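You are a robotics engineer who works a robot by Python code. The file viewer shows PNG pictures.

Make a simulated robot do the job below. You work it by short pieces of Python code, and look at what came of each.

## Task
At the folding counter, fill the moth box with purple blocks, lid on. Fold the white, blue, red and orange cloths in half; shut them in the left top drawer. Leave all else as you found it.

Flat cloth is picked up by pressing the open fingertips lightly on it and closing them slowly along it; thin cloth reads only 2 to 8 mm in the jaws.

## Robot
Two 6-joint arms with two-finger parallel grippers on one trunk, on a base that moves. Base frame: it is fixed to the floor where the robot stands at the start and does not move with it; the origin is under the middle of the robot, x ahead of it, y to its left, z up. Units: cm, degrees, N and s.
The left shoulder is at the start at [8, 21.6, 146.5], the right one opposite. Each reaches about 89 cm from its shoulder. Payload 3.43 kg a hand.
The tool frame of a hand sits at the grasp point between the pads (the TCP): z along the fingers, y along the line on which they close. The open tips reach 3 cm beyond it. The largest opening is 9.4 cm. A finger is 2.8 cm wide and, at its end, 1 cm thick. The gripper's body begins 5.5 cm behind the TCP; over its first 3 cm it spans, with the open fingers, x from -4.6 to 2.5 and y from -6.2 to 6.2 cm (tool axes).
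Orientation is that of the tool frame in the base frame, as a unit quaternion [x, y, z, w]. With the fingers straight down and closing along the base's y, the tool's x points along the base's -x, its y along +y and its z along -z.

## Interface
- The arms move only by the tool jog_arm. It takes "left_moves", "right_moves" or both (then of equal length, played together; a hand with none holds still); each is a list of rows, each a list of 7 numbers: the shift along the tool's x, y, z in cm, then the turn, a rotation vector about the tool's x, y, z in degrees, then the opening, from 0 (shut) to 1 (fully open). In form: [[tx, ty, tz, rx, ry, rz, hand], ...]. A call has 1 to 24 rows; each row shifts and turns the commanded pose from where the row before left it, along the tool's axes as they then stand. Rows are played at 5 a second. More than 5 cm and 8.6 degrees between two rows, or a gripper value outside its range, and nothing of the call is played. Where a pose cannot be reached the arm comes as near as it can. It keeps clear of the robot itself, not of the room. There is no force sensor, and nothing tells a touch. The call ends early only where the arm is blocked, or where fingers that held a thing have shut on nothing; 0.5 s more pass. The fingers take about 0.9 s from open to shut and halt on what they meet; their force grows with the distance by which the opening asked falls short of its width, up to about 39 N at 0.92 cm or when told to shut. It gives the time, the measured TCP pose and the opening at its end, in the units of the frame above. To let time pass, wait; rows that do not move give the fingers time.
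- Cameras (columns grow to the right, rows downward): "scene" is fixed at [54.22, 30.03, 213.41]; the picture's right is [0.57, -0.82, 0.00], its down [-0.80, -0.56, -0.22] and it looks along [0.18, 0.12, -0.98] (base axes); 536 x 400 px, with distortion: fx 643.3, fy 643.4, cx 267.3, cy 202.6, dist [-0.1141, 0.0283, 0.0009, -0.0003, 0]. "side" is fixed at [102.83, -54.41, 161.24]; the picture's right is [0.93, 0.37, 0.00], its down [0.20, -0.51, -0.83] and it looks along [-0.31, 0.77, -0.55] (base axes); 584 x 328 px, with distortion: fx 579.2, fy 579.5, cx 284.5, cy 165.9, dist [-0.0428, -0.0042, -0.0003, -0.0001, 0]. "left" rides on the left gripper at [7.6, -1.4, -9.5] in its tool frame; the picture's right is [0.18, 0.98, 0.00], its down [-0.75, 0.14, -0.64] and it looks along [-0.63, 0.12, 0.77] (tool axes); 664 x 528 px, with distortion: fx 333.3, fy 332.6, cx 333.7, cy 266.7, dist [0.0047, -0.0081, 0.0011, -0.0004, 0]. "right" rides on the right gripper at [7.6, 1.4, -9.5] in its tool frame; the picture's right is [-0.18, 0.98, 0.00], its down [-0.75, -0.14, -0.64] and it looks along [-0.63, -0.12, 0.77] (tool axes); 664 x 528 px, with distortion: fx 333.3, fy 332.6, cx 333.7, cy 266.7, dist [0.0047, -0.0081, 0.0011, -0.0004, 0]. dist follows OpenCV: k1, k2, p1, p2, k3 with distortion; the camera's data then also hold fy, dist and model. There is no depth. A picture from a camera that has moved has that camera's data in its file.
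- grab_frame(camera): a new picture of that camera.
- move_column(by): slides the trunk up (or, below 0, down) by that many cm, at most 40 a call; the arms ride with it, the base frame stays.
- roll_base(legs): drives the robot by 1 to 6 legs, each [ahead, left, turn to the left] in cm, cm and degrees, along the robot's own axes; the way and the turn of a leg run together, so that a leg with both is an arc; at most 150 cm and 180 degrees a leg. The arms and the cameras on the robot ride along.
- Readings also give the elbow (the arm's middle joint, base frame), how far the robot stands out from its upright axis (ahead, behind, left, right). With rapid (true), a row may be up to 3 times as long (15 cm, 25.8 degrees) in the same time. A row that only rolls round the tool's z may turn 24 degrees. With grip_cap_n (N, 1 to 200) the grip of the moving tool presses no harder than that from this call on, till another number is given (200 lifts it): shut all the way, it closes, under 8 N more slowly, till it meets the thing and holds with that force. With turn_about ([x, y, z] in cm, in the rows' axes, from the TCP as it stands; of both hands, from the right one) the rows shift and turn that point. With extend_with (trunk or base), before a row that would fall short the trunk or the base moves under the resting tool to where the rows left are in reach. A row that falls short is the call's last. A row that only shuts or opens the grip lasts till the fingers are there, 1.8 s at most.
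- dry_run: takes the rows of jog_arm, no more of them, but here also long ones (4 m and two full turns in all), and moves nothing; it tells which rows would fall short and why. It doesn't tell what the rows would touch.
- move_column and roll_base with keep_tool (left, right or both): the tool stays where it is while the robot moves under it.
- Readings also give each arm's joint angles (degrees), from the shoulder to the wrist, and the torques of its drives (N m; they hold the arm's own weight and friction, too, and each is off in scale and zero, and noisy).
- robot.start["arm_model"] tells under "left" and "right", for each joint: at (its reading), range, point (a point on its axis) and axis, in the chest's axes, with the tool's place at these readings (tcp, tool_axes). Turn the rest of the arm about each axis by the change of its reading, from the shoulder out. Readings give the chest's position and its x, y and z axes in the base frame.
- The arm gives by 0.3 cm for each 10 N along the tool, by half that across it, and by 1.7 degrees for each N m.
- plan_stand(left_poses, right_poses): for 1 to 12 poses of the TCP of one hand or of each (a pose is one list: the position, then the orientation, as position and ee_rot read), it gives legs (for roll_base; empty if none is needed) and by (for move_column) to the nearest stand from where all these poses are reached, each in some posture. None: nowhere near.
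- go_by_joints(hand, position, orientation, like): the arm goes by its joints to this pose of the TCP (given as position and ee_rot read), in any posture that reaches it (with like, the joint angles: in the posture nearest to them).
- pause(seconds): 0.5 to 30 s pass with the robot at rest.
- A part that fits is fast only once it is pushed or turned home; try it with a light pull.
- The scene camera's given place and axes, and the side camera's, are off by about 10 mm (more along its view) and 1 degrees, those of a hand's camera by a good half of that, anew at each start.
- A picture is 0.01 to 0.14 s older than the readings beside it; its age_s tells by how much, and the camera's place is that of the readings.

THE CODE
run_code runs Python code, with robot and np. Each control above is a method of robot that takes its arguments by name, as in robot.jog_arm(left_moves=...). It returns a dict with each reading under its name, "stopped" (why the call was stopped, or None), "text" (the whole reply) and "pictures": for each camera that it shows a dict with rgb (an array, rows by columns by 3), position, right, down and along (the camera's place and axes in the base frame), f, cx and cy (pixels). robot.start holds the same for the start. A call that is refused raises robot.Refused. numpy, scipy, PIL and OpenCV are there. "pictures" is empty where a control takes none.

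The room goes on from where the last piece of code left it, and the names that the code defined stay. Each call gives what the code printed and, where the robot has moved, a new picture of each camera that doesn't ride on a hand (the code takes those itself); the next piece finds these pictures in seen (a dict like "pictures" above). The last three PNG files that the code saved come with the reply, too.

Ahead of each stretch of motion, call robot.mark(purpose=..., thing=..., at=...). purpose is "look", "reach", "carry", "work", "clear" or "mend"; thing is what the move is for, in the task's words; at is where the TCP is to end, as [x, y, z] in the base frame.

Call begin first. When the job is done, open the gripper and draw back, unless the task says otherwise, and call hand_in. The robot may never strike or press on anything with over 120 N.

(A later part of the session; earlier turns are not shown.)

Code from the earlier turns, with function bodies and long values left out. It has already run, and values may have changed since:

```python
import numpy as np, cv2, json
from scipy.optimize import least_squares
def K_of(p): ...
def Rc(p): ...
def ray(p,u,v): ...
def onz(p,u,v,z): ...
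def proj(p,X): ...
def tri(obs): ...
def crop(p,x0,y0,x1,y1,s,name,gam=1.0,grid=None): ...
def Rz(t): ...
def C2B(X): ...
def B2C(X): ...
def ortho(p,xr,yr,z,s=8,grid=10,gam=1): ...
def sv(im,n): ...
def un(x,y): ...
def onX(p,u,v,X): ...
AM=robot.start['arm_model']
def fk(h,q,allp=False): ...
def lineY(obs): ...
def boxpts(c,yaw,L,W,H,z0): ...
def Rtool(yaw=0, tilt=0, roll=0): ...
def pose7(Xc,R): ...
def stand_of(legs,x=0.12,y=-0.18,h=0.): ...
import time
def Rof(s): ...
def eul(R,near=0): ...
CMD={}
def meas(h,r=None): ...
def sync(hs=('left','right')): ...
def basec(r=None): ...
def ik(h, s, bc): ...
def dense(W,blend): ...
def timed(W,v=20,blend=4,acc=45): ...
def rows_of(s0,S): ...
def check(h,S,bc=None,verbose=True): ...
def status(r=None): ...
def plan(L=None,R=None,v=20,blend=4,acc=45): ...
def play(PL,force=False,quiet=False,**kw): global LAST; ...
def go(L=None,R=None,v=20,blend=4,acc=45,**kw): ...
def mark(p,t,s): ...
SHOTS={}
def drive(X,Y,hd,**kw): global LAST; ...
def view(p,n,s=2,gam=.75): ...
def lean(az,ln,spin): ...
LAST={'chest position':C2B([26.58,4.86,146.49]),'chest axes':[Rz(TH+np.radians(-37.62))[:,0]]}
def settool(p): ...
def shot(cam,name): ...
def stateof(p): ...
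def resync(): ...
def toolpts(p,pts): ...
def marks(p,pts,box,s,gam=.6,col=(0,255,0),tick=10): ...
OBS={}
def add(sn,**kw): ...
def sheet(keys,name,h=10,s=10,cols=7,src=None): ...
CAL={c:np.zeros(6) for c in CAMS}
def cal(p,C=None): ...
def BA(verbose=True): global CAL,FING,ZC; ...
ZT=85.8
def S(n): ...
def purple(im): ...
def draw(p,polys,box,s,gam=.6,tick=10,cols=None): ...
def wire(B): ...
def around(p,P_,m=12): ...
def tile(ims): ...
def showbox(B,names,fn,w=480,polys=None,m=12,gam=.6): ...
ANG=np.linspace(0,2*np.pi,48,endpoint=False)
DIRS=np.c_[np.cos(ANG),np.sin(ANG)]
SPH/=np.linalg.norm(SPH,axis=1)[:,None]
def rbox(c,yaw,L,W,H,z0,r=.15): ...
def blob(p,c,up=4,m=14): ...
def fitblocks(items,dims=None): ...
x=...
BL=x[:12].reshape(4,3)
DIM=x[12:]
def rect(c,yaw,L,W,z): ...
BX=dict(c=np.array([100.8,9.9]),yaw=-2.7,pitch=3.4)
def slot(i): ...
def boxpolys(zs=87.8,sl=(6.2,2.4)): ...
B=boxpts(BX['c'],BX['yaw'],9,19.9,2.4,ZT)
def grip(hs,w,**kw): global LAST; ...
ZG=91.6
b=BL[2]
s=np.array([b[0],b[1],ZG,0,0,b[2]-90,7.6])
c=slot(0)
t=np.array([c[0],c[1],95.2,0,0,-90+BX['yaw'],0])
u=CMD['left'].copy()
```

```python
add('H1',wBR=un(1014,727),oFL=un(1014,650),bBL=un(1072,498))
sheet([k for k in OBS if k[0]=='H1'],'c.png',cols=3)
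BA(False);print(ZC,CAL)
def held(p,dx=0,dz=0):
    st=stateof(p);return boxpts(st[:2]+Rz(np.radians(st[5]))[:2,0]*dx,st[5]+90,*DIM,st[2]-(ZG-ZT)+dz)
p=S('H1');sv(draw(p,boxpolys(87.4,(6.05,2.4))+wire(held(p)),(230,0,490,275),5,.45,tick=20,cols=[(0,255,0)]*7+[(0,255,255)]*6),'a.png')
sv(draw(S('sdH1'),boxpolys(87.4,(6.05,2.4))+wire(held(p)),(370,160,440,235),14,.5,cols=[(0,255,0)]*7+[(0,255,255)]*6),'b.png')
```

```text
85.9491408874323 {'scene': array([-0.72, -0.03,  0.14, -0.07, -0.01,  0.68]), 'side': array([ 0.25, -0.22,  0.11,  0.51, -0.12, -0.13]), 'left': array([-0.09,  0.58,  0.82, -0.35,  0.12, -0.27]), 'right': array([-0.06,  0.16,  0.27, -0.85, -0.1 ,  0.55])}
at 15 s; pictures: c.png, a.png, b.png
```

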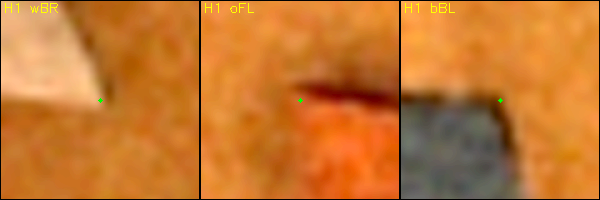

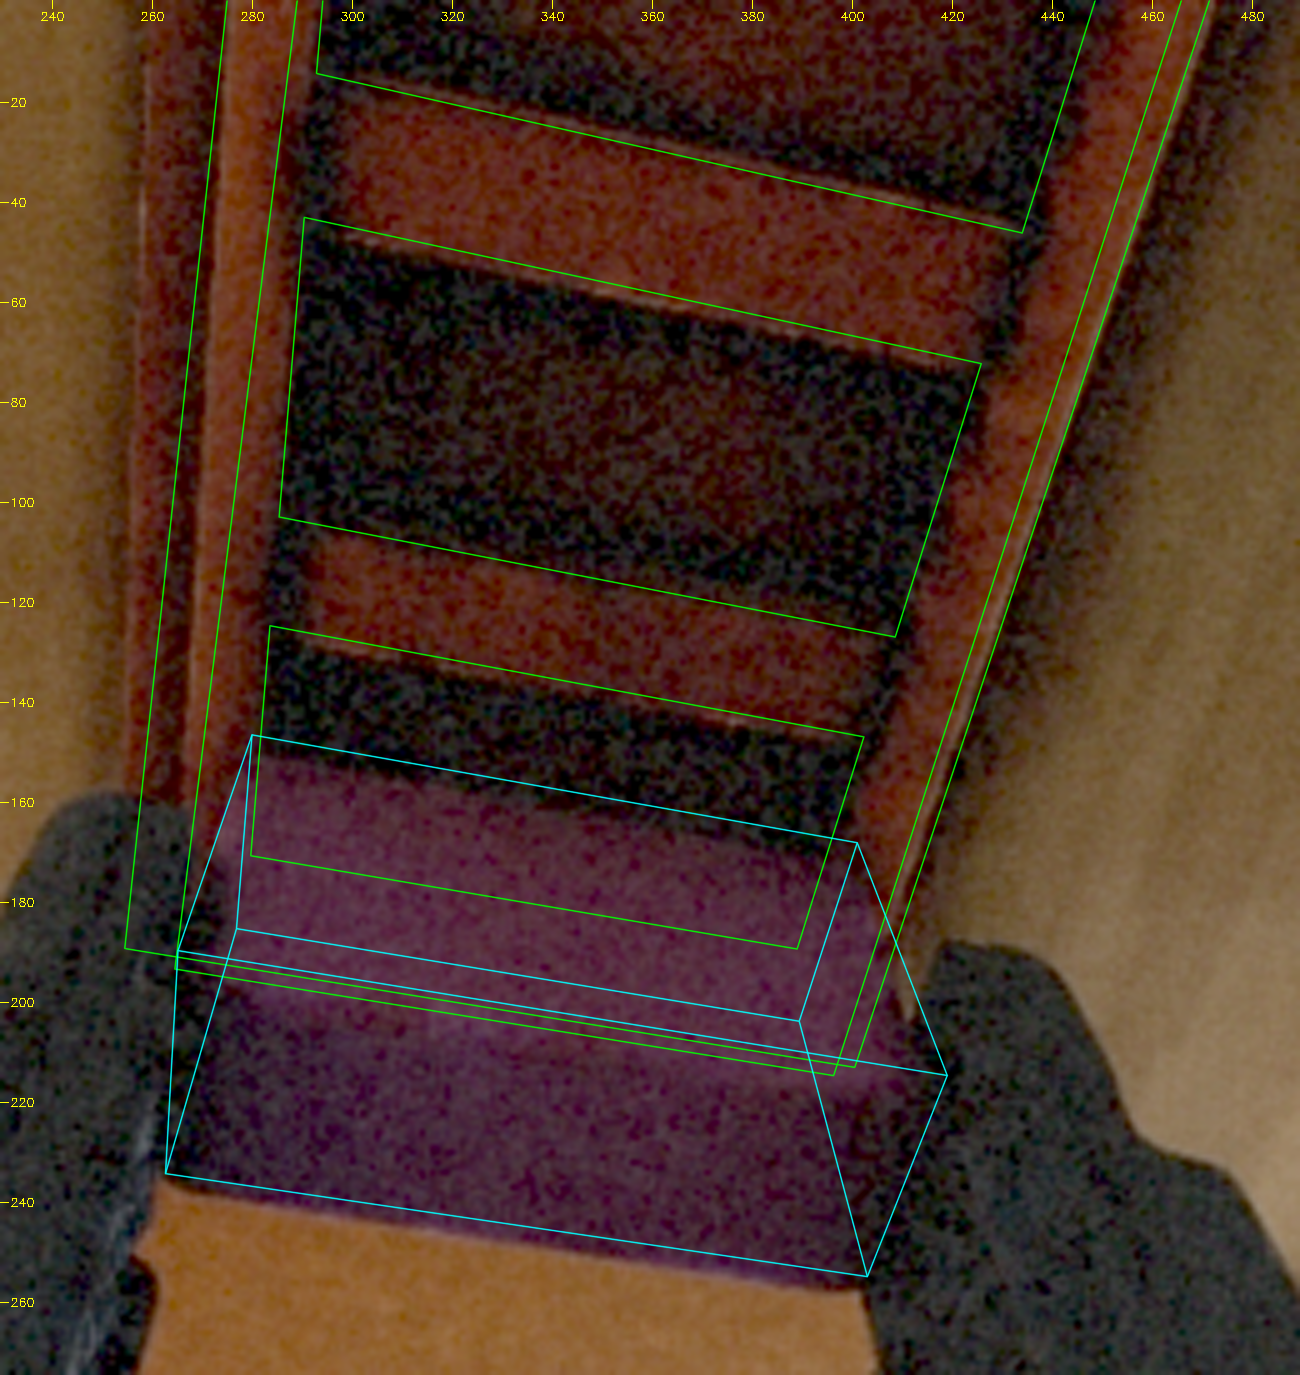

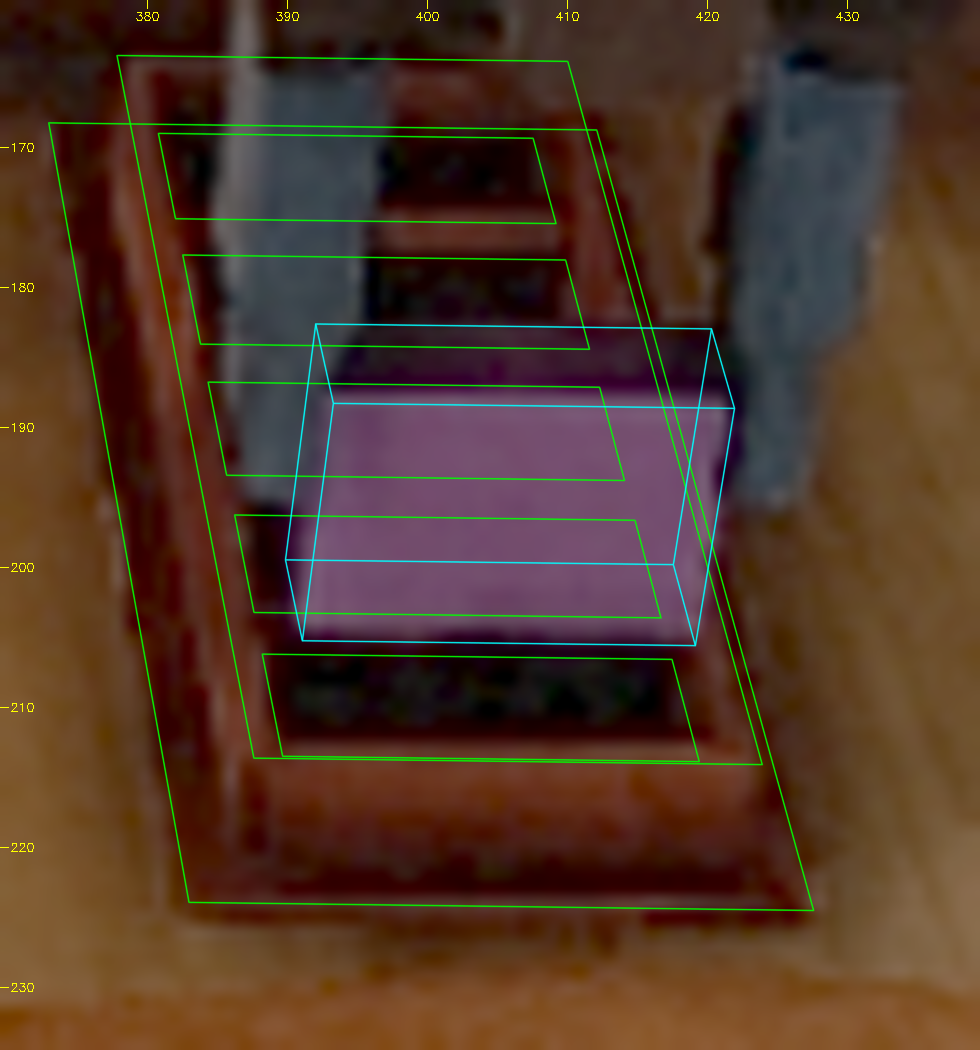

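```python
BX.update(c=np.array([100.73,9.74]),yaw=-2.3)
c=slot(0);t=np.array([c[0]+.1,c[1]+.1,92.15,0,0,-90+BX['yaw'],0])
go(L=[t+[0,0,2.2,0,0,0,0],t],v=[5,4],blend=.5)
p=shot('left','I1');shot('side','sdI1');p=S('I1')
sv(draw(p,boxpolys(87.4,(6.05,2.3))+wire(held(p,-.12)),(200,0,520,275),4,.45,tick=20,cols=[(0,255,0)]*7+[(0,255,255)]*6),'a.png')
```

```text
t 16.3 stopped None base [ 26.62   4.84 146.49 -37.62]
  left meas [100.49   3.08  92.2   -0.     0.   -92.4    5.72] d [-0.07  0.03  0.05 -0.    0.   -0.1 ] q [23.2, 37.5, 0.0, 46.0, 0.0, -83.5, -78.0] tq [0.51, 25.72, -0.16, 9.31, -0.08, -0.03, 0.07]
  right meas [ 57.29 -53.95 117.99  22.05 -20.72 -40.95   9.4 ] d [-0.01  0.05 -0.02 -0.04  0.02  0.05] q [6.7, 24.0, 0.0, 113.4, -0.5, -107.5, 0.5] tq [-0.24, 21.16, 0.49, 7.45, 0.01, 0.48, -0.04]
at 16 s; pictures: scene, side, a.png
```

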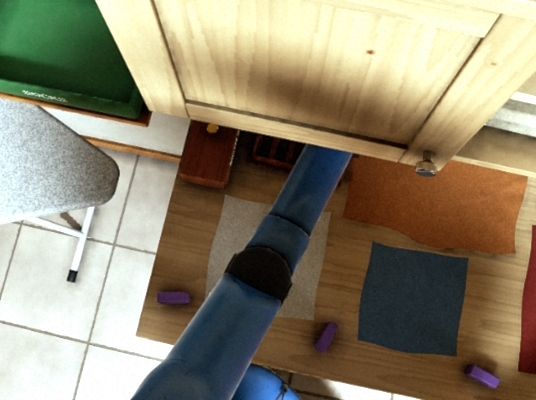

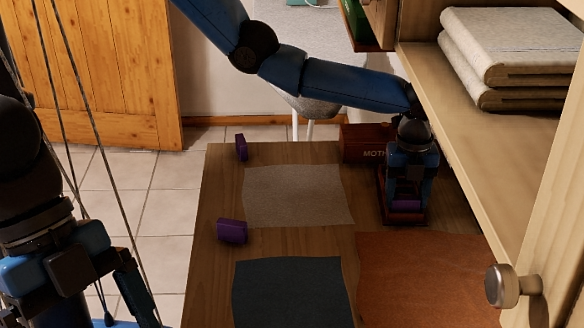

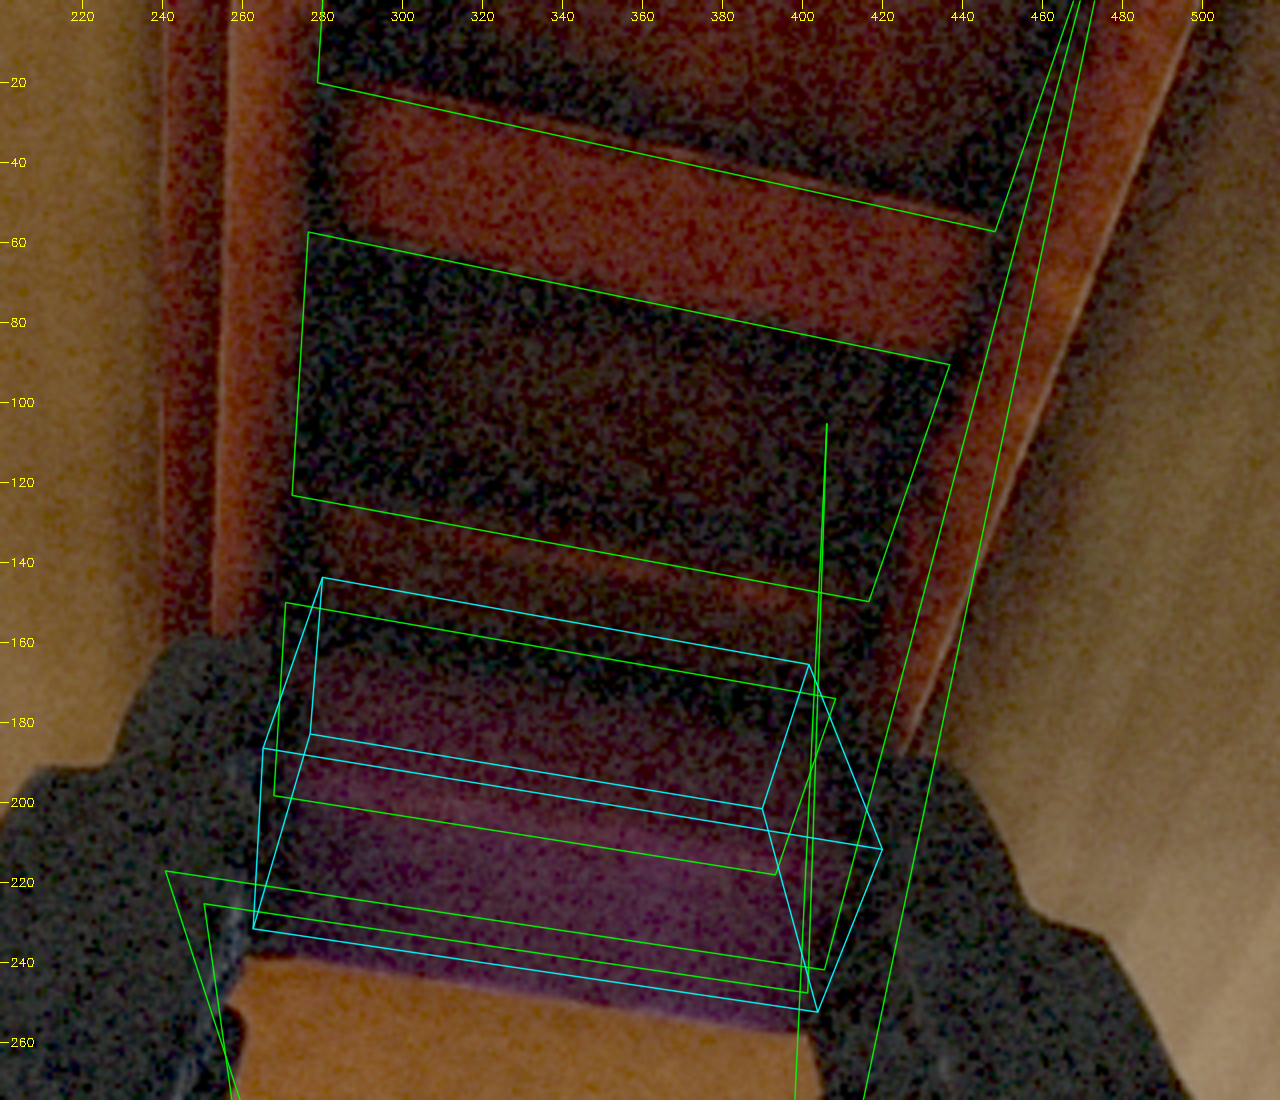

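```python
def release_and_reach(b,spin,zt=96.5):
    mark('clear','purple block',CMD['left']+[0,0,4,0,0,0,0])
    grip('left',7.4)
    u=CMD['left'].copy();u[2]=zt
    s=np.array([b[0],b[1],ZG,0,0,spin,7.6])
    mark('reach','purple block',s)
    go(L=[u,np.r_[s[:2],zt,s[3:]],s],v=[22,22,12],blend=[0,3.5,3,0])
release_and_reach(BL[1],BL[1,2]-90)
shot('left','G2');p=S('G2')
sv(draw(p,wire(held(p)),(200,100,480,300),4,.5,tick=20),'a.png')
sv(marks(cal(shot('side','t')),[],(360,150,440,235),10,.55),'b.png')
```

```text
grip [7.42] t 17.1 None
t 20.1 stopped None base [ 26.6    4.84 146.49 -37.62]
  left meas [  65.5    -3.18   91.63    0.2    -0.15 -104.32    7.42] d [-0.1   0.11  0.03  0.2  -0.15  0.08] q [-8.6, -12.1, 0.0, 112.1, 0.0, -99.8, -58.1] tq [0.94, 5.61, -0.11, 9.24, 0.03, 0.07, 0.02]
  right meas [ 57.26 -53.95 117.99  22.05 -20.72 -40.95   9.4 ] d [-0.03  0.05 -0.02 -0.04  0.02  0.05] q [6.7, 24.0, 0.0, 113.4, -0.5, -107.5, 0.5] tq [0.21, 20.15, 0.18, 7.27, 0.0, 0.48, 0.06]
at 20 s; pictures: scene, side, a.png, b.png
```

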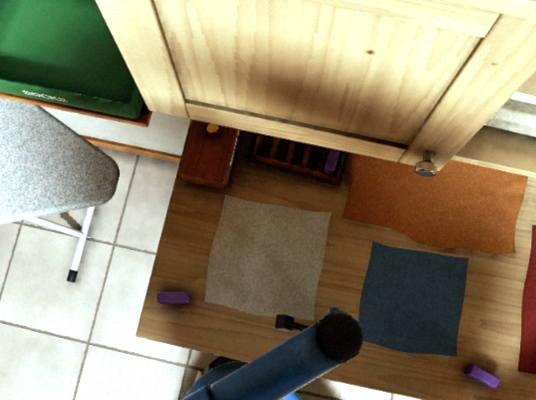

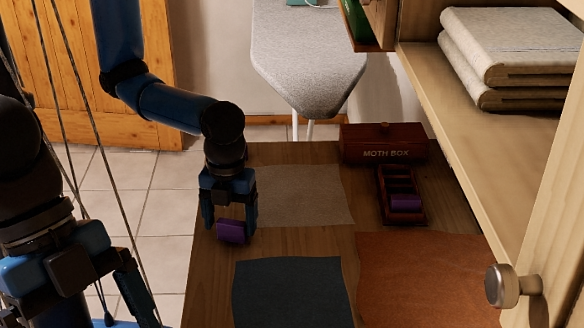

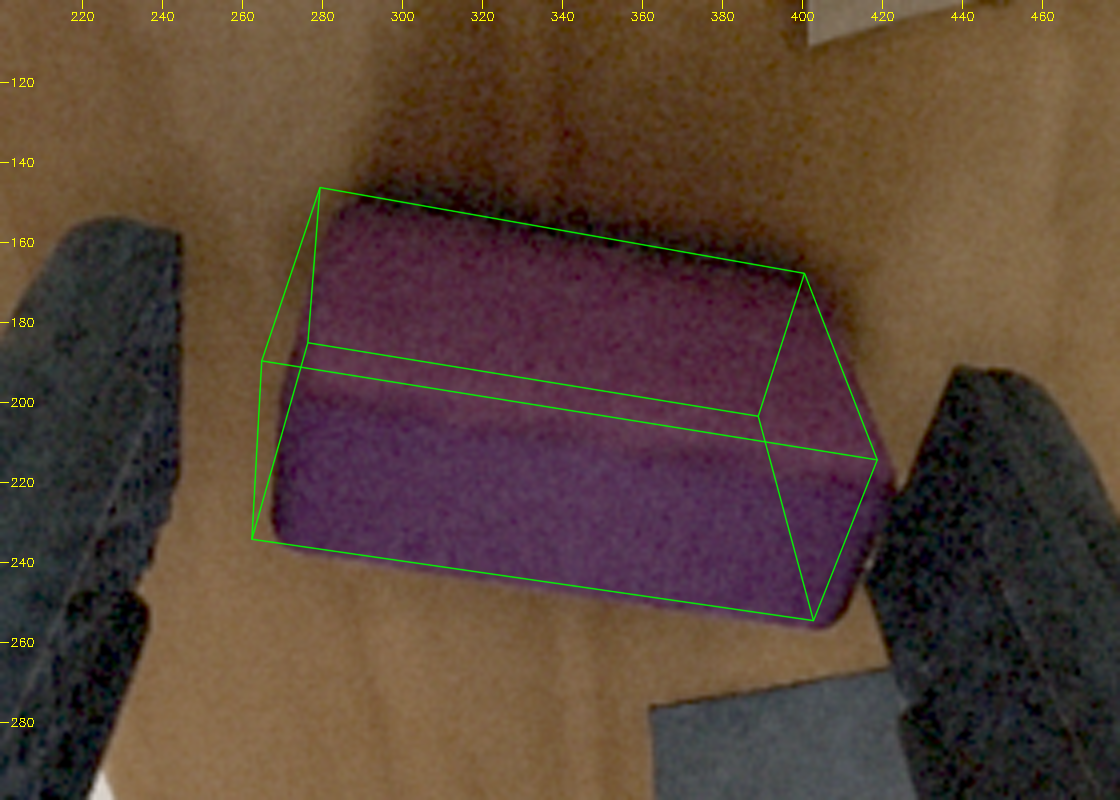

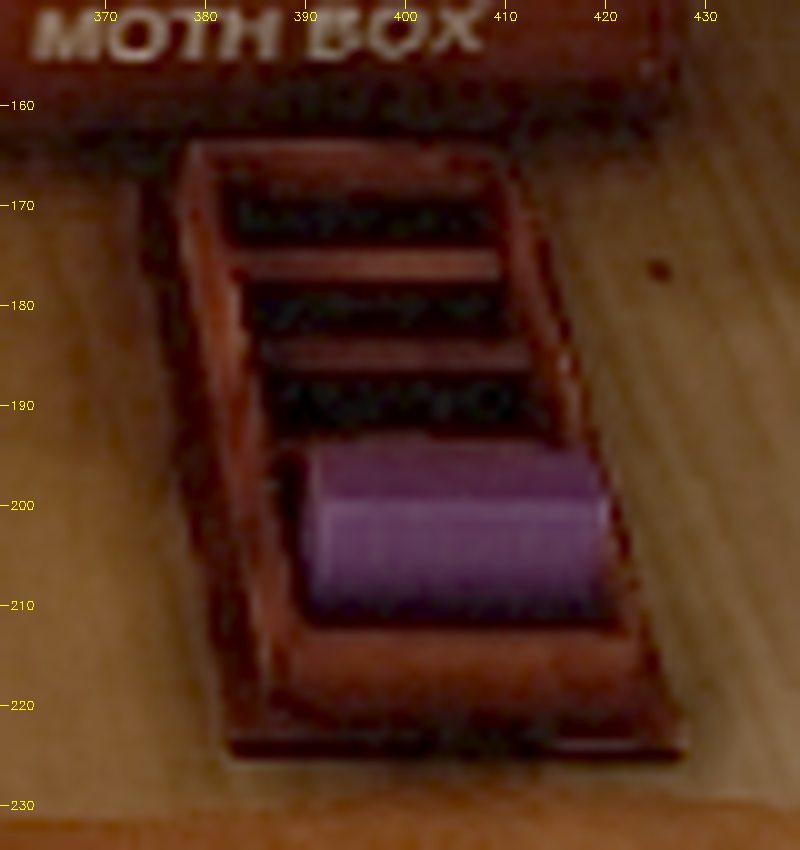

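```python
def heldoff(name):
    # offset of the held block along the hand's forward axis, from its far top edge
    p=S(name);st=stateof(p);im=cv2.GaussianBlur(p['rgb'],(0,0),1.2).astype(float);f=(im[...,2]-im[...,1])/(im.sum(2)/3+12);out=[]
    for u in range(290,380,6):
        col=f[215:300,u];k=np.nonzero(col>0.04)[0]
        k=k[np.r_[True,np.cumsum(np.diff(k)>6)==0]];v=215+k.max()+.5
        X=B2C(onz(p,u,v,st[2]-(ZG-ZT)+DIM[2]-.08));out.append((X[:2]-st[:2])@Rz(np.radians(st[5]))[:2,0]-DIM[1]/2)
    return float(np.median(out))
print(heldoff('H1'),heldoff('I1'),heldoff('G2'))
OFF0=heldoff('H1')
def carry_in(i,name,via=None):
    grip('left',0,grip_cap_n=15)
    shot('left',name);d=heldoff(name)-OFF0;print('off',d);assert abs(d)<.5
    c=slot(i);t=np.array([c[0]+.1,c[1]+.1+d,92.15,0,0,-90+BX['yaw'],0])
    mark('carry','purple block',t)
    u=CMD['left'].copy();u[2]=97.2
    h=t.copy();h[2]=94.7
    go(L=[u]+(via or [])+[np.r_[t[:2],97.2,t[3:]],h],v=[22]*(2+len(via or []))+[10],blend=[0,3.5]+[6]*len(via or [])+[1.5,0])
    e=meas('left')-h;assert np.abs(e[:2]+[.1,0]).max()<.17,e
    shot('left',name+'h')
    go(L=[t],v=5)
    e=meas('left')-t;shot('left',name+'i');print('slip',heldoff(name+'i')-OFF0-d);assert abs(e[2])<.15
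carry_in(1,'G2')
release_and_reach(BL[0],BL[0,2]-90)
shot('left','G3');p=S('G3')
sv(draw(p,wire(held(p)),(200,100,480,300),4,.5,tick=20),'a.png')
sv(marks(cal(shot('side','t')),[],(360,150,440,235),10,.55),'b.png')
```

```text
0.21188961908411819 0.2369903660096644 0.1647476803642589
grip [5.72] t 21.8 None
off -0.0933077600959682
t 24.7 stopped None base [ 26.58   4.85 146.49 -37.62]
  left meas [100.57   6.39  94.68   0.22  -0.13 -92.49   5.72] d [-0.12  0.04 -0.02  0.22 -0.13 -0.19] q [26.6, 34.7, 0.0, 55.4, 0.1, -89.9, -81.5] tq [0.35, 25.04, -0.15, 9.27, -0.04, 0.0, 0.12]
  right meas [ 57.26 -53.95 118.    22.03 -20.74 -41.07   9.4 ] d [-0.04  0.05 -0.01 -0.06  0.   -0.07] q [6.7, 24.0, 0.0, 113.4, -0.5, -107.5, 0.5] tq [0.42, 21.22, 0.38, 8.15, -0.02, 0.65, 0.05]
t 25.8 stopped None base [ 26.6    4.85 146.49 -37.62]
  left meas [100.62   6.44  92.21   0.06  -0.1  -92.49   5.72] d [-0.07  0.09  0.06  0.06 -0.1  -0.19] q [26.6, 35.8, 0.0, 49.0, 0.1, -84.7, -81.5] tq [0.57, 24.85, -0.1, 8.85, -0.03, 0.13, 0.06]
  right meas [ 57.27 -53.94 118.    22.05 -20.72 -40.95   9.4 ] d [-0.03  0.06 -0.01 -0.04  0.02  0.05] q [6.7, 24.0, 0.0, 113.4, -0.5, -107.5, 0.5] tq [-0.48, 20.69, -0.03, 7.83, 0.02, 0.49, -0.01]
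slip 0.1679557690736746
grip [7.42] t 26.5 None
t 29.7 stopped None base [ 26.6    4.84 146.49 -37.62]
  left meas [71.82 23.64 96.54  0.14  0.08 -4.88  7.42] d [  5.66  -3.44   4.94   0.14   0.08 -17.38] q [52.0, -13.3, 0.0, 122.0, -0.1, -108.6, -19.2] tq [0.31, 5.93, 0.1, 8.4, -0.17, -0.13, -0.01]
  right meas [ 57.26 -53.95 117.99  22.03 -20.74 -41.07   9.4 ] d [-0.03  0.05 -0.02 -0.06  0.   -0.07] q [6.7, 24.0, 0.0, 113.4, -0.5, -107.5, 0.5] tq [-0.1, 20.71, 0.34, 8.0, 0.02, 0.51, 0.04]
at 30 s; pictures: scene, side, a.png, b.png
```

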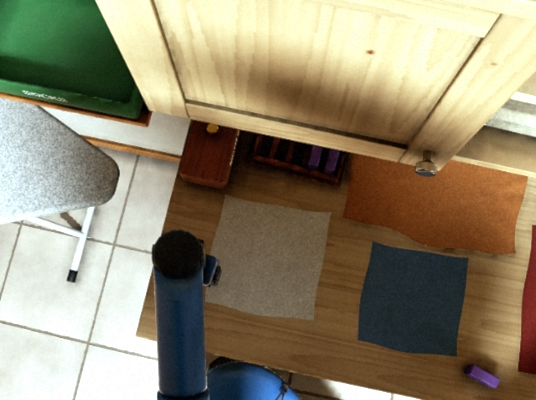

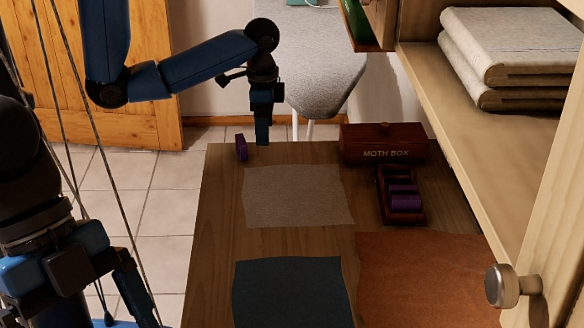

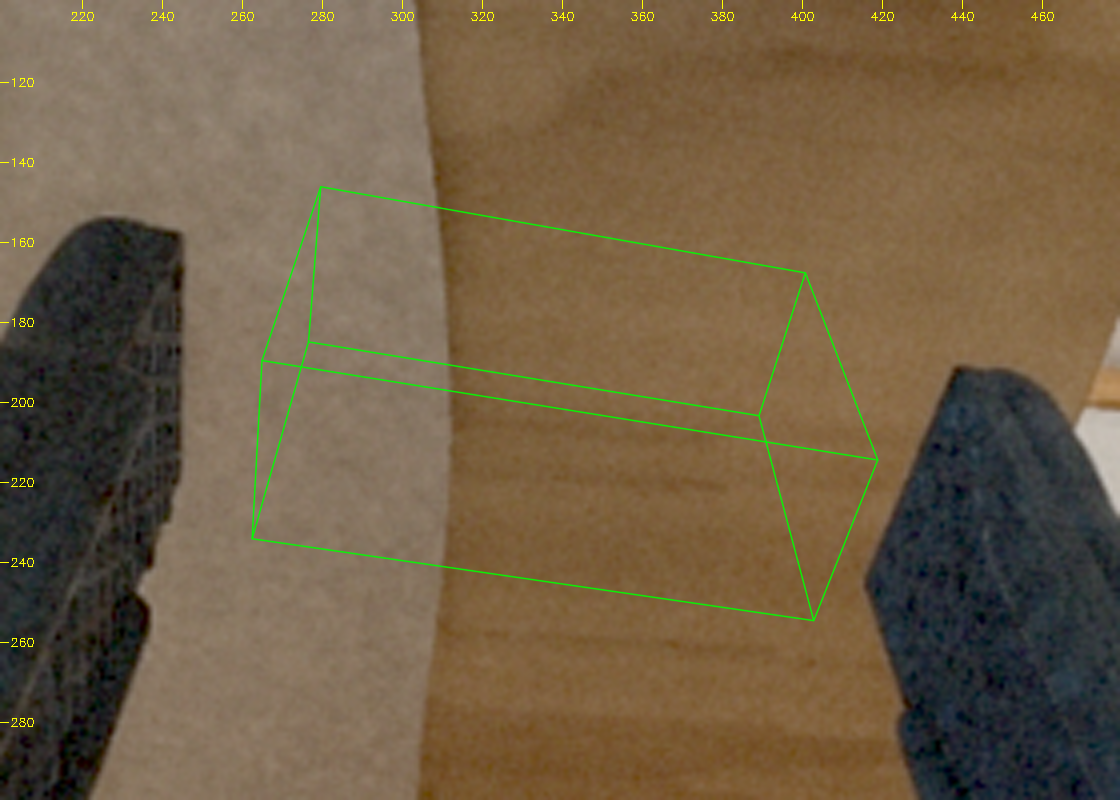

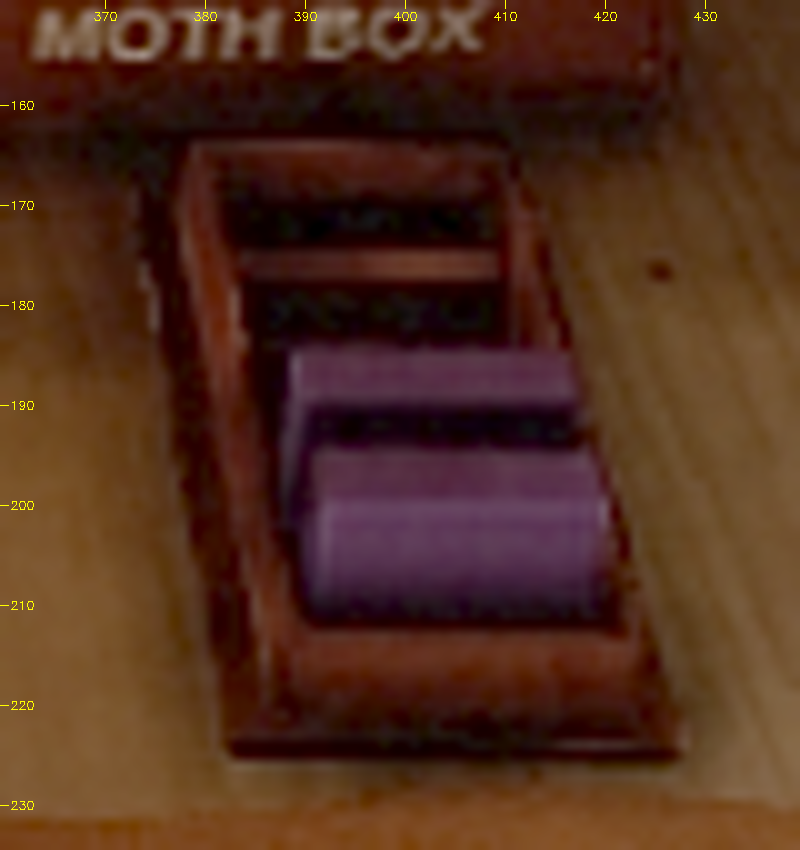

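```python
print(LAST['text']);print({k:v for k,v in LAST.items() if k not in ('text','pictures')})
tgt=CMD['left'].copy();resync();print(CMD['left'])
PL=plan(L=[np.r_[tgt[:2],96.5,tgt[3:]],tgt],v=[22,12],blend=3)
r=robot.dry_run(left_moves=rows_of(CMD['left'],PL['left']));print(r)
```

```text
clock: 29.7
left_position: [57.22, 49.43, 96.54]
left_ee_rot: [-0.154, 0.988, 0.001, 0.001]
left_grip_width: 7.42
left_joint angles: [52.0, -13.3, 0.0, 122.0, -0.1, -108.6, -19.2]
left_joint torques: [0.31, 5.93, 0.1, 8.4, -0.17, -0.13, -0.01]
left_elbow: [32.2, 30.6, 110.4]
left hand out of reach, approached as far as the arm can: row 14 (row 14: the arm would meet the robot's body; short by 2.6 cm and 7.0 degrees)
right_position: [73.6, -27.8, 117.99]
right_ee_rot: [0.189, 0.948, -0.051, 0.253]
right_grip_width: 9.4
right_joint angles: [6.7, 24.0, 0.0, 113.4, -0.5, -107.5, 0.5]
right_joint torques: [-0.1, 20.71, 0.34, 8.0, 0.02, 0.51, 0.04]
right_elbow: [41.6, -14.9, 114.9]
left joints allow a turn about the tool's z of: [150.0, -190.0]
trunk travel left (down, up): [-79.6, 4.4]
robot x, y, heading: [22.52, 14.81, -15.0]
stands out: [64.0, 35.0, 48.0, 37.0]
chest position: [22.7, 14.69, 146.49]
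chest axes: [[0.9658, -0.2592, -0.0003], [0.2592, 0.9658, -0.0001], [0.0003, 0.0, 1.0]]
{'stopped': None, 'clock': 29.7, 'left_position': [57.22, 49.43, 96.54], 'left_ee_rot': [-0.154, 0.988, 0.001, 0.001], 'left_grip_width': 7.42, 'left_joint angles': [52.0, -13.3, 0.0, 122.0, -0.1, -108.6, -19.2], 'left_joint torques': [0.31, 5.93, 0.1, 8.4, -0.17, -0.13, -0.01], 'left_elbow': [32.2, 30.6, 110.4], 'left hand out of reach, approached as far as the arm can': "row 14 (row 14: the arm would meet the robot's body; short by 2.6 cm and 7.0 degrees)", 'right_position': [73.6, -27.8, 117.99], 'right_ee_rot': [0.189, 0.948, -0.051, 0.253], 'right_grip_width': 9.4, 'right_joint angles': [6.7, 24.0, 0.0, 113.4, -0.5, -107.5, 0.5], 'right_joint torques': [-0.1, 20.71, 0.34, 8.0, 0.02, 0.51, 0.04], 'right_elbow': [41.6, -14.9, 114.9], "left joints allow a turn about the tool's z of": [150.0, -190.0], 'trunk travel left (down, up)': [-79.6, 4.4], 'robot x, y, heading': [22.52, 14.81, -15.0], 'stands out': [64.0, 35.0, 48.0, 37.0], 'chest position': [22.7, 14.69, 146.49], 'chest axes': [[0.9658, -0.2592, -0.0003], [0.2592, 0.9658, -0.0001], [0.0003, 0.0, 1.0]]}
[71.79 23.65 96.54  0.14  0.1  -4.86  7.6 ]
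{'stopped': None, 'text': "left hand would fall short: row 1, 2, 3, 4, 5, 6 (row 1: the arm would meet the robot's body; short by 0.6 cm and 2.0 degrees; no clear posture reaches the last pose from here; it does with the base -10.0 cm ahead and 0.0 to the left; it does with the tool turned by [-9.0, 12.0, 0.0] degrees about the base axes; with extend_with the robot looks for a place from which the rows are in reach)", 'left hand would fall short': "row 1, 2, 3, 4, 5, 6 (row 1: the arm would meet the robot's body; short by 0.6 cm and 2.0 degrees; no clear posture reaches the last pose from here; it does with the base -10.0 cm ahead and 0.0 to the left; it does with the tool turned by [-9.0, 12.0, 0.0] degrees about the base axes; with extend_with the robot looks for a place from which the rows are in reach)", 'pictures': {}}
at 30 s; pictures: scene, side
```

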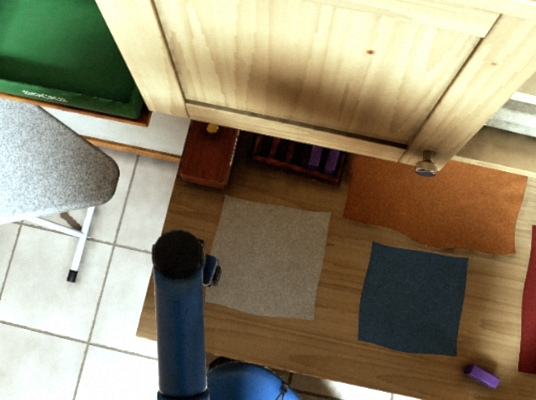

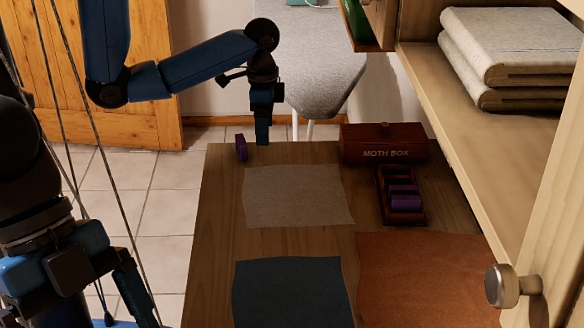

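```python
crop(SHOTS['scH1'],130,320,400,400,5,'a.png',.7,20)
crop(SHOTS['sd1'],0,150,220,328,5,'b.png',.6,20)
X,e=tri([(S('sc1'),287,386),(S('sd1'),108,319)]);print(B2C(X),e)
crop(SHOTS['sc1'],130,320,400,400,5,'c.png',.7,20)
def check(h,S,bc=None,verbose=True):
    bc=basec() if bc is None else np.array(bc,float);Q=[];bad=[]
    for i,s in enumerate(S):
        k=ik(h,s,bc)
        if k is None: bad.append((i,'reach'));continue
        q,el,w,L=k;el_l=Rz(np.radians(bc[3])).T@(el-bc[:3]);Q.append(np.r_[q,L,el[2]])
        for j,(lo,hi) in enumerate(AM[h]['range']):
            if j!=2 and not lo+1<=q[j]<=hi-1: bad.append((i,'j%d %.0f'%(j,q[j])))
        if w[0]+5>85 and w[2]+4.5>127: bad.append((i,'cabinet',w.round(1).tolist()))
        if el[0]>49 and el[2]<95: bad.append((i,'elbow low'))
        if np.hypot(el_l[0],el_l[1])<18.8: bad.append((i,'elbow-body'))
    if verbose and Q: Q=np.array(Q);print(h,'n',len(S),'min',Q.min(0).round(),'max',Q.max(0).round(),'BAD' if bad else 'ok',bad[:6])
    return bad
def short(r): return [(k,v) for k,v in r.items() if 'short' in k or 'reach' in k or 'block' in k]
def play(PL,force=False,quiet=False,dry=True,**kw):
    global LAST
    for h,S_ in PL.items():
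        if check(h,S_,verbose=False) and not force: check(h,S_);raise RuntimeError('check failed')
    n=len(next(iter(PL.values())));k=int(np.ceil(n/24));cuts=[0]+[min(n,24*(i+1)) for i in range(k)]
    for a,b in zip(cuts[:-1],cuts[1:]):
        args={h+'_moves':rows_of(CMD[h],S_[a:b]) for h,S_ in PL.items()}
        if dry:
            d=robot.dry_run(**args)
            if short(d): print(d['text']);raise RuntimeError('dry run')
        r=robot.jog_arm(**args,**kw);LAST=r
        for h,S_ in PL.items(): CMD[h]=S_[b-1].copy()
        if r['stopped'] or short(r): print('STOPPED',r['stopped']);status();print(r['text']);raise RuntimeError('stopped')
    if not quiet: status()
    return r
```

```text
[45.74 -2.   64.11] [8.41, 8.41]
at 30 s; pictures: a.png, b.png, c.png
```

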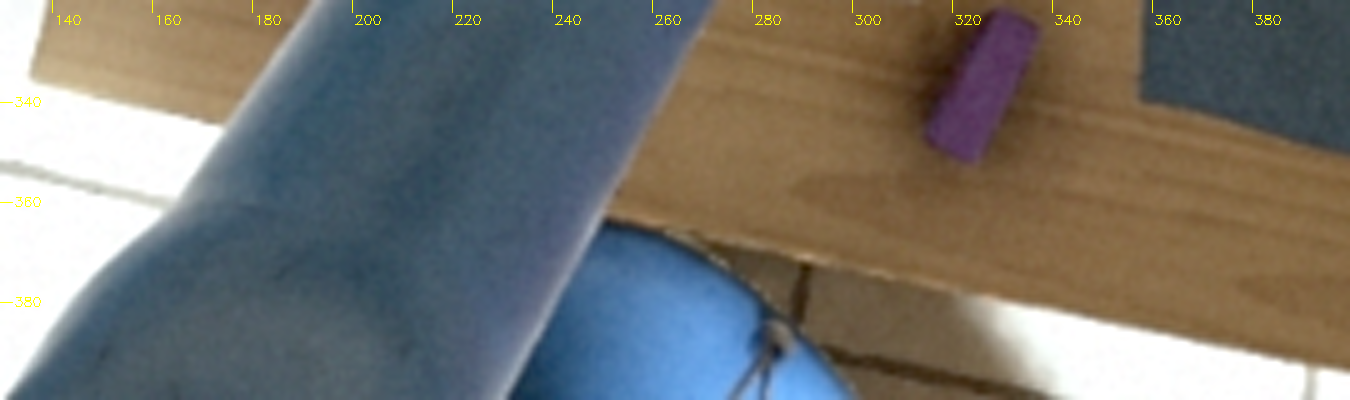

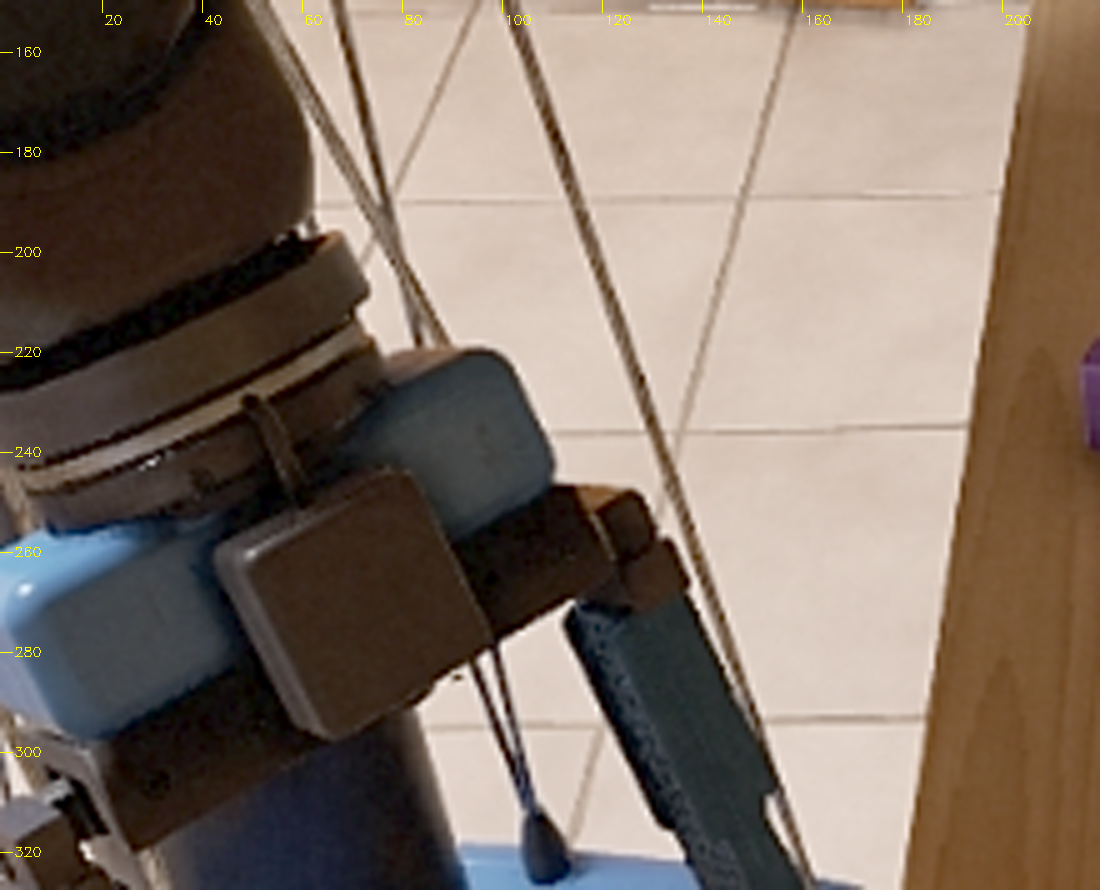

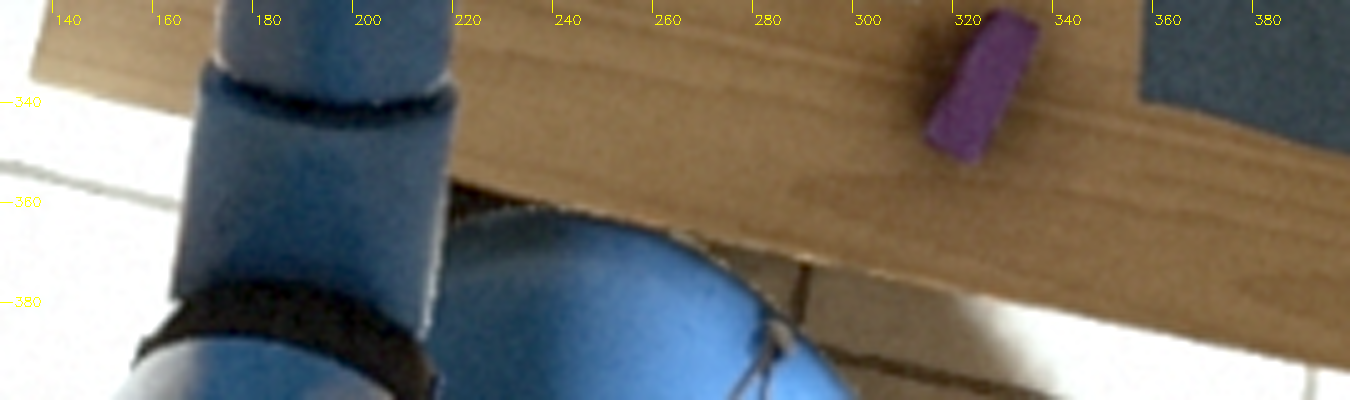

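```python
bc=basec()
def loc(X): c=B2C(X);return (Rz(np.radians(bc[3])).T@(c-bc[:3]))[:2]
for z in (20,30,40):
    print(z,[loc(onz(S('sc1'),u,v,z)).round(1).tolist() for u,v in ((220,363),(236,360.5),(252,363),(268,370),(283,381),(301,399))],'stay',loc(onz(S('sc1'),285,386,z+3)))
    print('   side',[loc(onz(S('sd1'),u,v,z)).round(1).tolist() for u,v in ((92,319),(130,321),(170,327))],'stay',loc(onz(S('sd1'),109,326,z)))
    print('   Xmax',B2C(onz(S('sc1'),255,363.5,z)))
crop(cal(shot('scene','t')),130,320,400,400,5,'a.png',.7,20)
sv(ortho(S('sc1'),(35,70),(-30,45),28,16,grid=5),'b.png')
```

```text
20 [[12.3, 27.9], [16.4, 25.5], [19.6, 21.9], [21.9, 17.4], [23.3, 12.2], [24.1, 4.9]] stay [22.9  10.91]
   side [[-26.5, 16.9], [-16.3, 23.6], [-4.5, 29.5]] stay [-19.98  18.3 ]
   Xmax [55.55  9.39 20.  ]
30 [[13.0, 27.6], [16.9, 25.4], [19.9, 22.0], [22.1, 17.7], [23.4, 12.8], [24.2, 5.9]] stay [23.06 11.57]
   side [[-17.9, 12.5], [-8.4, 18.7], [2.6, 24.1]] stay [-11.82  13.77]
   Xmax [55.86  9.29 30.  ]
40 [[13.7, 27.4], [17.4, 25.3], [20.2, 22.1], [22.3, 18.0], [23.6, 13.4], [24.3, 6.8]] stay [23.22 12.23]
   side [[-9.3, 8.0], [-0.5, 13.8], [9.6, 18.8]] stay [-3.66  9.25]
   Xmax [56.17  9.2  40.  ]
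at 30 s; pictures: a.png, b.png
```

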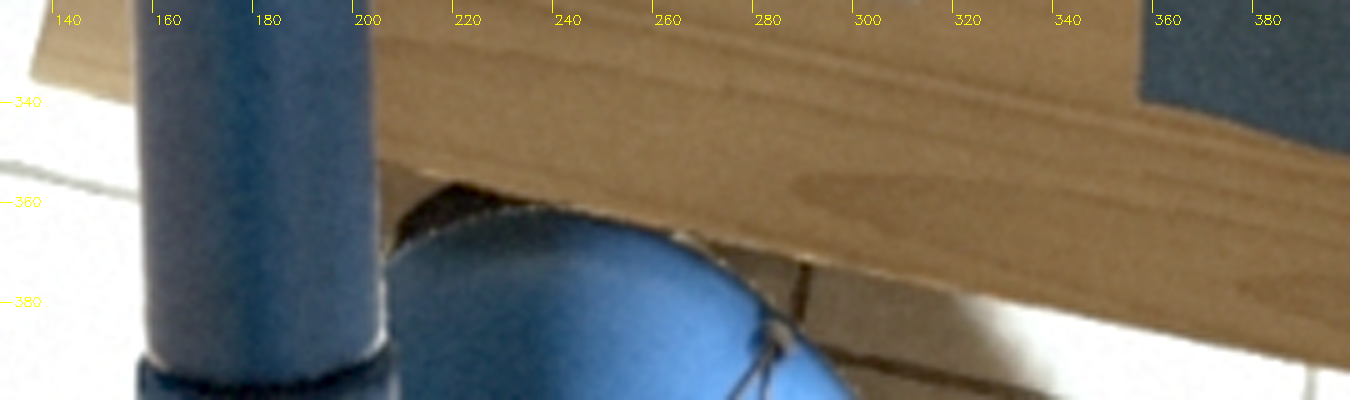

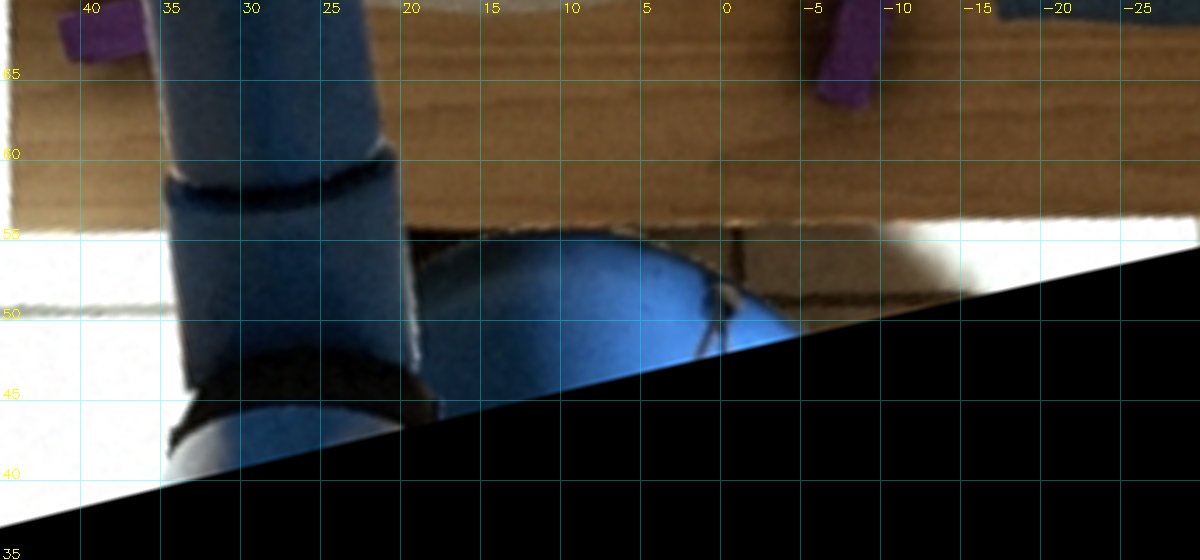

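```python
def drive(X,Y,hd,**kw):
    global LAST
    b=basec();th=np.radians((hd-b[3]+180)%360-180)
    d=Rz(np.radians(b[3])+th/2).T@np.array([X-b[0],Y-b[1],0])/np.sinc(th/2/np.pi)
    r=robot.roll_base(legs=[[float(d[0]),float(d[1]),float(np.degrees(th))]],**kw);LAST=r;sync();status();print(r['stands out'],short(r));m={h:CMD[h].copy() for h in CMD}
    time.sleep(.4);resync();print('settle',[(CMD[h]-m[h])[:3] for h in CMD]);return r
s=np.array([BL[0,0],BL[0,1],ZG,0,0,BL[0,2]-90,7.6])
mark('reach','purple block',s)
drive(26.3,-8.3,-37.6,keep_tool='left')
go(L=[np.r_[s[:2],96.5,s[3:]],s],v=[20,12],blend=3)
shot('left','G3');p=S('G3')
sv(draw(p,wire(held(p)),(200,100,480,300),4,.5,tick=20),'a.png')
```

```text
t 33.3 stopped None base [ 26.25  -8.2  146.48 -37.62]
  left meas [71.79 23.79 96.5   0.17  0.2  -4.99  7.42] d [0. 0. 0. 0. 0. 0.] q [74.8, -3.6, 0.0, 112.7, -0.1, -109.0, -42.1] tq [0.75, 10.13, -0.13, 8.7, -0.09, 0.0, 0.08]
  right meas [ 56.92 -66.98 117.98  22.05 -20.72 -40.95   9.4 ] d [0. 0. 0. 0. 0. 0.] q [6.7, 24.0, 0.0, 113.4, -0.5, -107.5, 0.5] tq [0.82, 21.41, 0.31, 7.21, -0.02, 0.58, 0.01]
[64.0, 40.0, 58.0, 36.0] []
settle [array([-0.03, -0.01,  0.01]), array([-0.  , -0.02,  0.03])]
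every row is in reach
Traceback (most recent call last):
  File "code28", line 11, in <module>
    go(L=[np.r_[s[:2],96.5,s[3:]],s],v=[20,12],blend=3)
    ~~^^^^^^^^^^^^^^^^^^^^^^^^^^^^^^^^^^^^^^^^^^^^^^^^^
  File "code8", line 98, in go
    def go(L=None,R=None,v=20,blend=4,acc=45,**kw): return play(plan(L,R,v,blend,acc),**kw)
                                                           ~~~~^^^^^^^^^^^^^^^^^^^^^^^^^^^^
  File "code26", line 29, in play
    if short(d): print(d['text']);raise RuntimeError('dry run')
                                  ^^^^^^^^^^^^^^^^^^^^^^^^^^^^^
RuntimeError: dry run
at 33 s; pictures: scene, side
```

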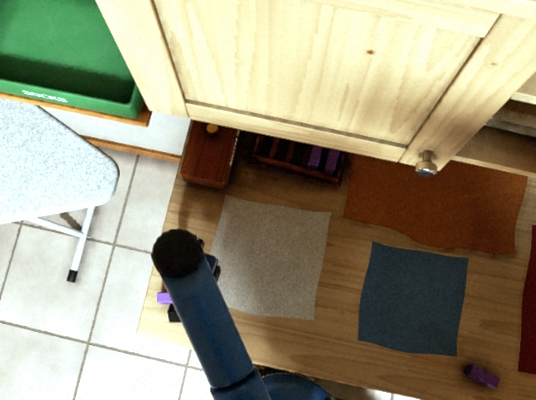

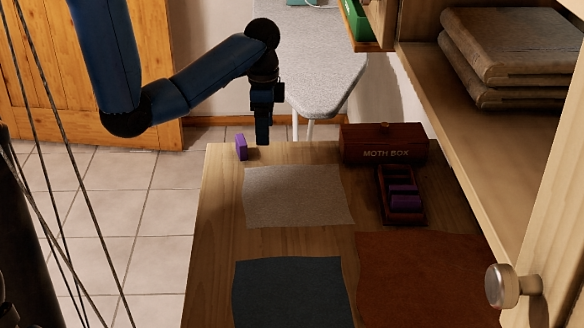

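```python
def short(r): return [(k,v) for k,v in r.items() if 'short' in k or 'out of reach' in k or 'block' in k]
go(L=[np.r_[s[:2],96.5,s[3:]],s],v=[20,12],blend=3)
shot('left','G3');p=S('G3');print(heldoff('G3'))
sv(draw(p,wire(held(p)),(200,100,480,300),4,.5,tick=20),'a.png')
```

```text
t 35.2 stopped None base [ 26.22  -8.16 146.49 -37.61]
  left meas [66.18 27.14 91.58 -0.25 -0.21 12.57  7.42] d [ 0.02  0.06 -0.02 -0.25 -0.21  0.07] q [86.0, -7.3, 0.0, 107.6, 0.0, -100.5, -36.0] tq [0.37, 7.58, -0.03, 9.03, -0.1, 0.04, 0.11]
  right meas [ 56.9  -66.95 118.    22.05 -20.72 -40.95   9.4 ] d [-0.02  0.05 -0.01 -0.02  0.01  0.06] q [6.7, 24.0, 0.0, 113.4, -0.5, -107.5, 0.5] tq [-0.48, 21.26, 0.29, 7.77, -0.02, 0.49, 0.09]
0.15920316755899133
at 35 s; pictures: scene, side, a.png
```

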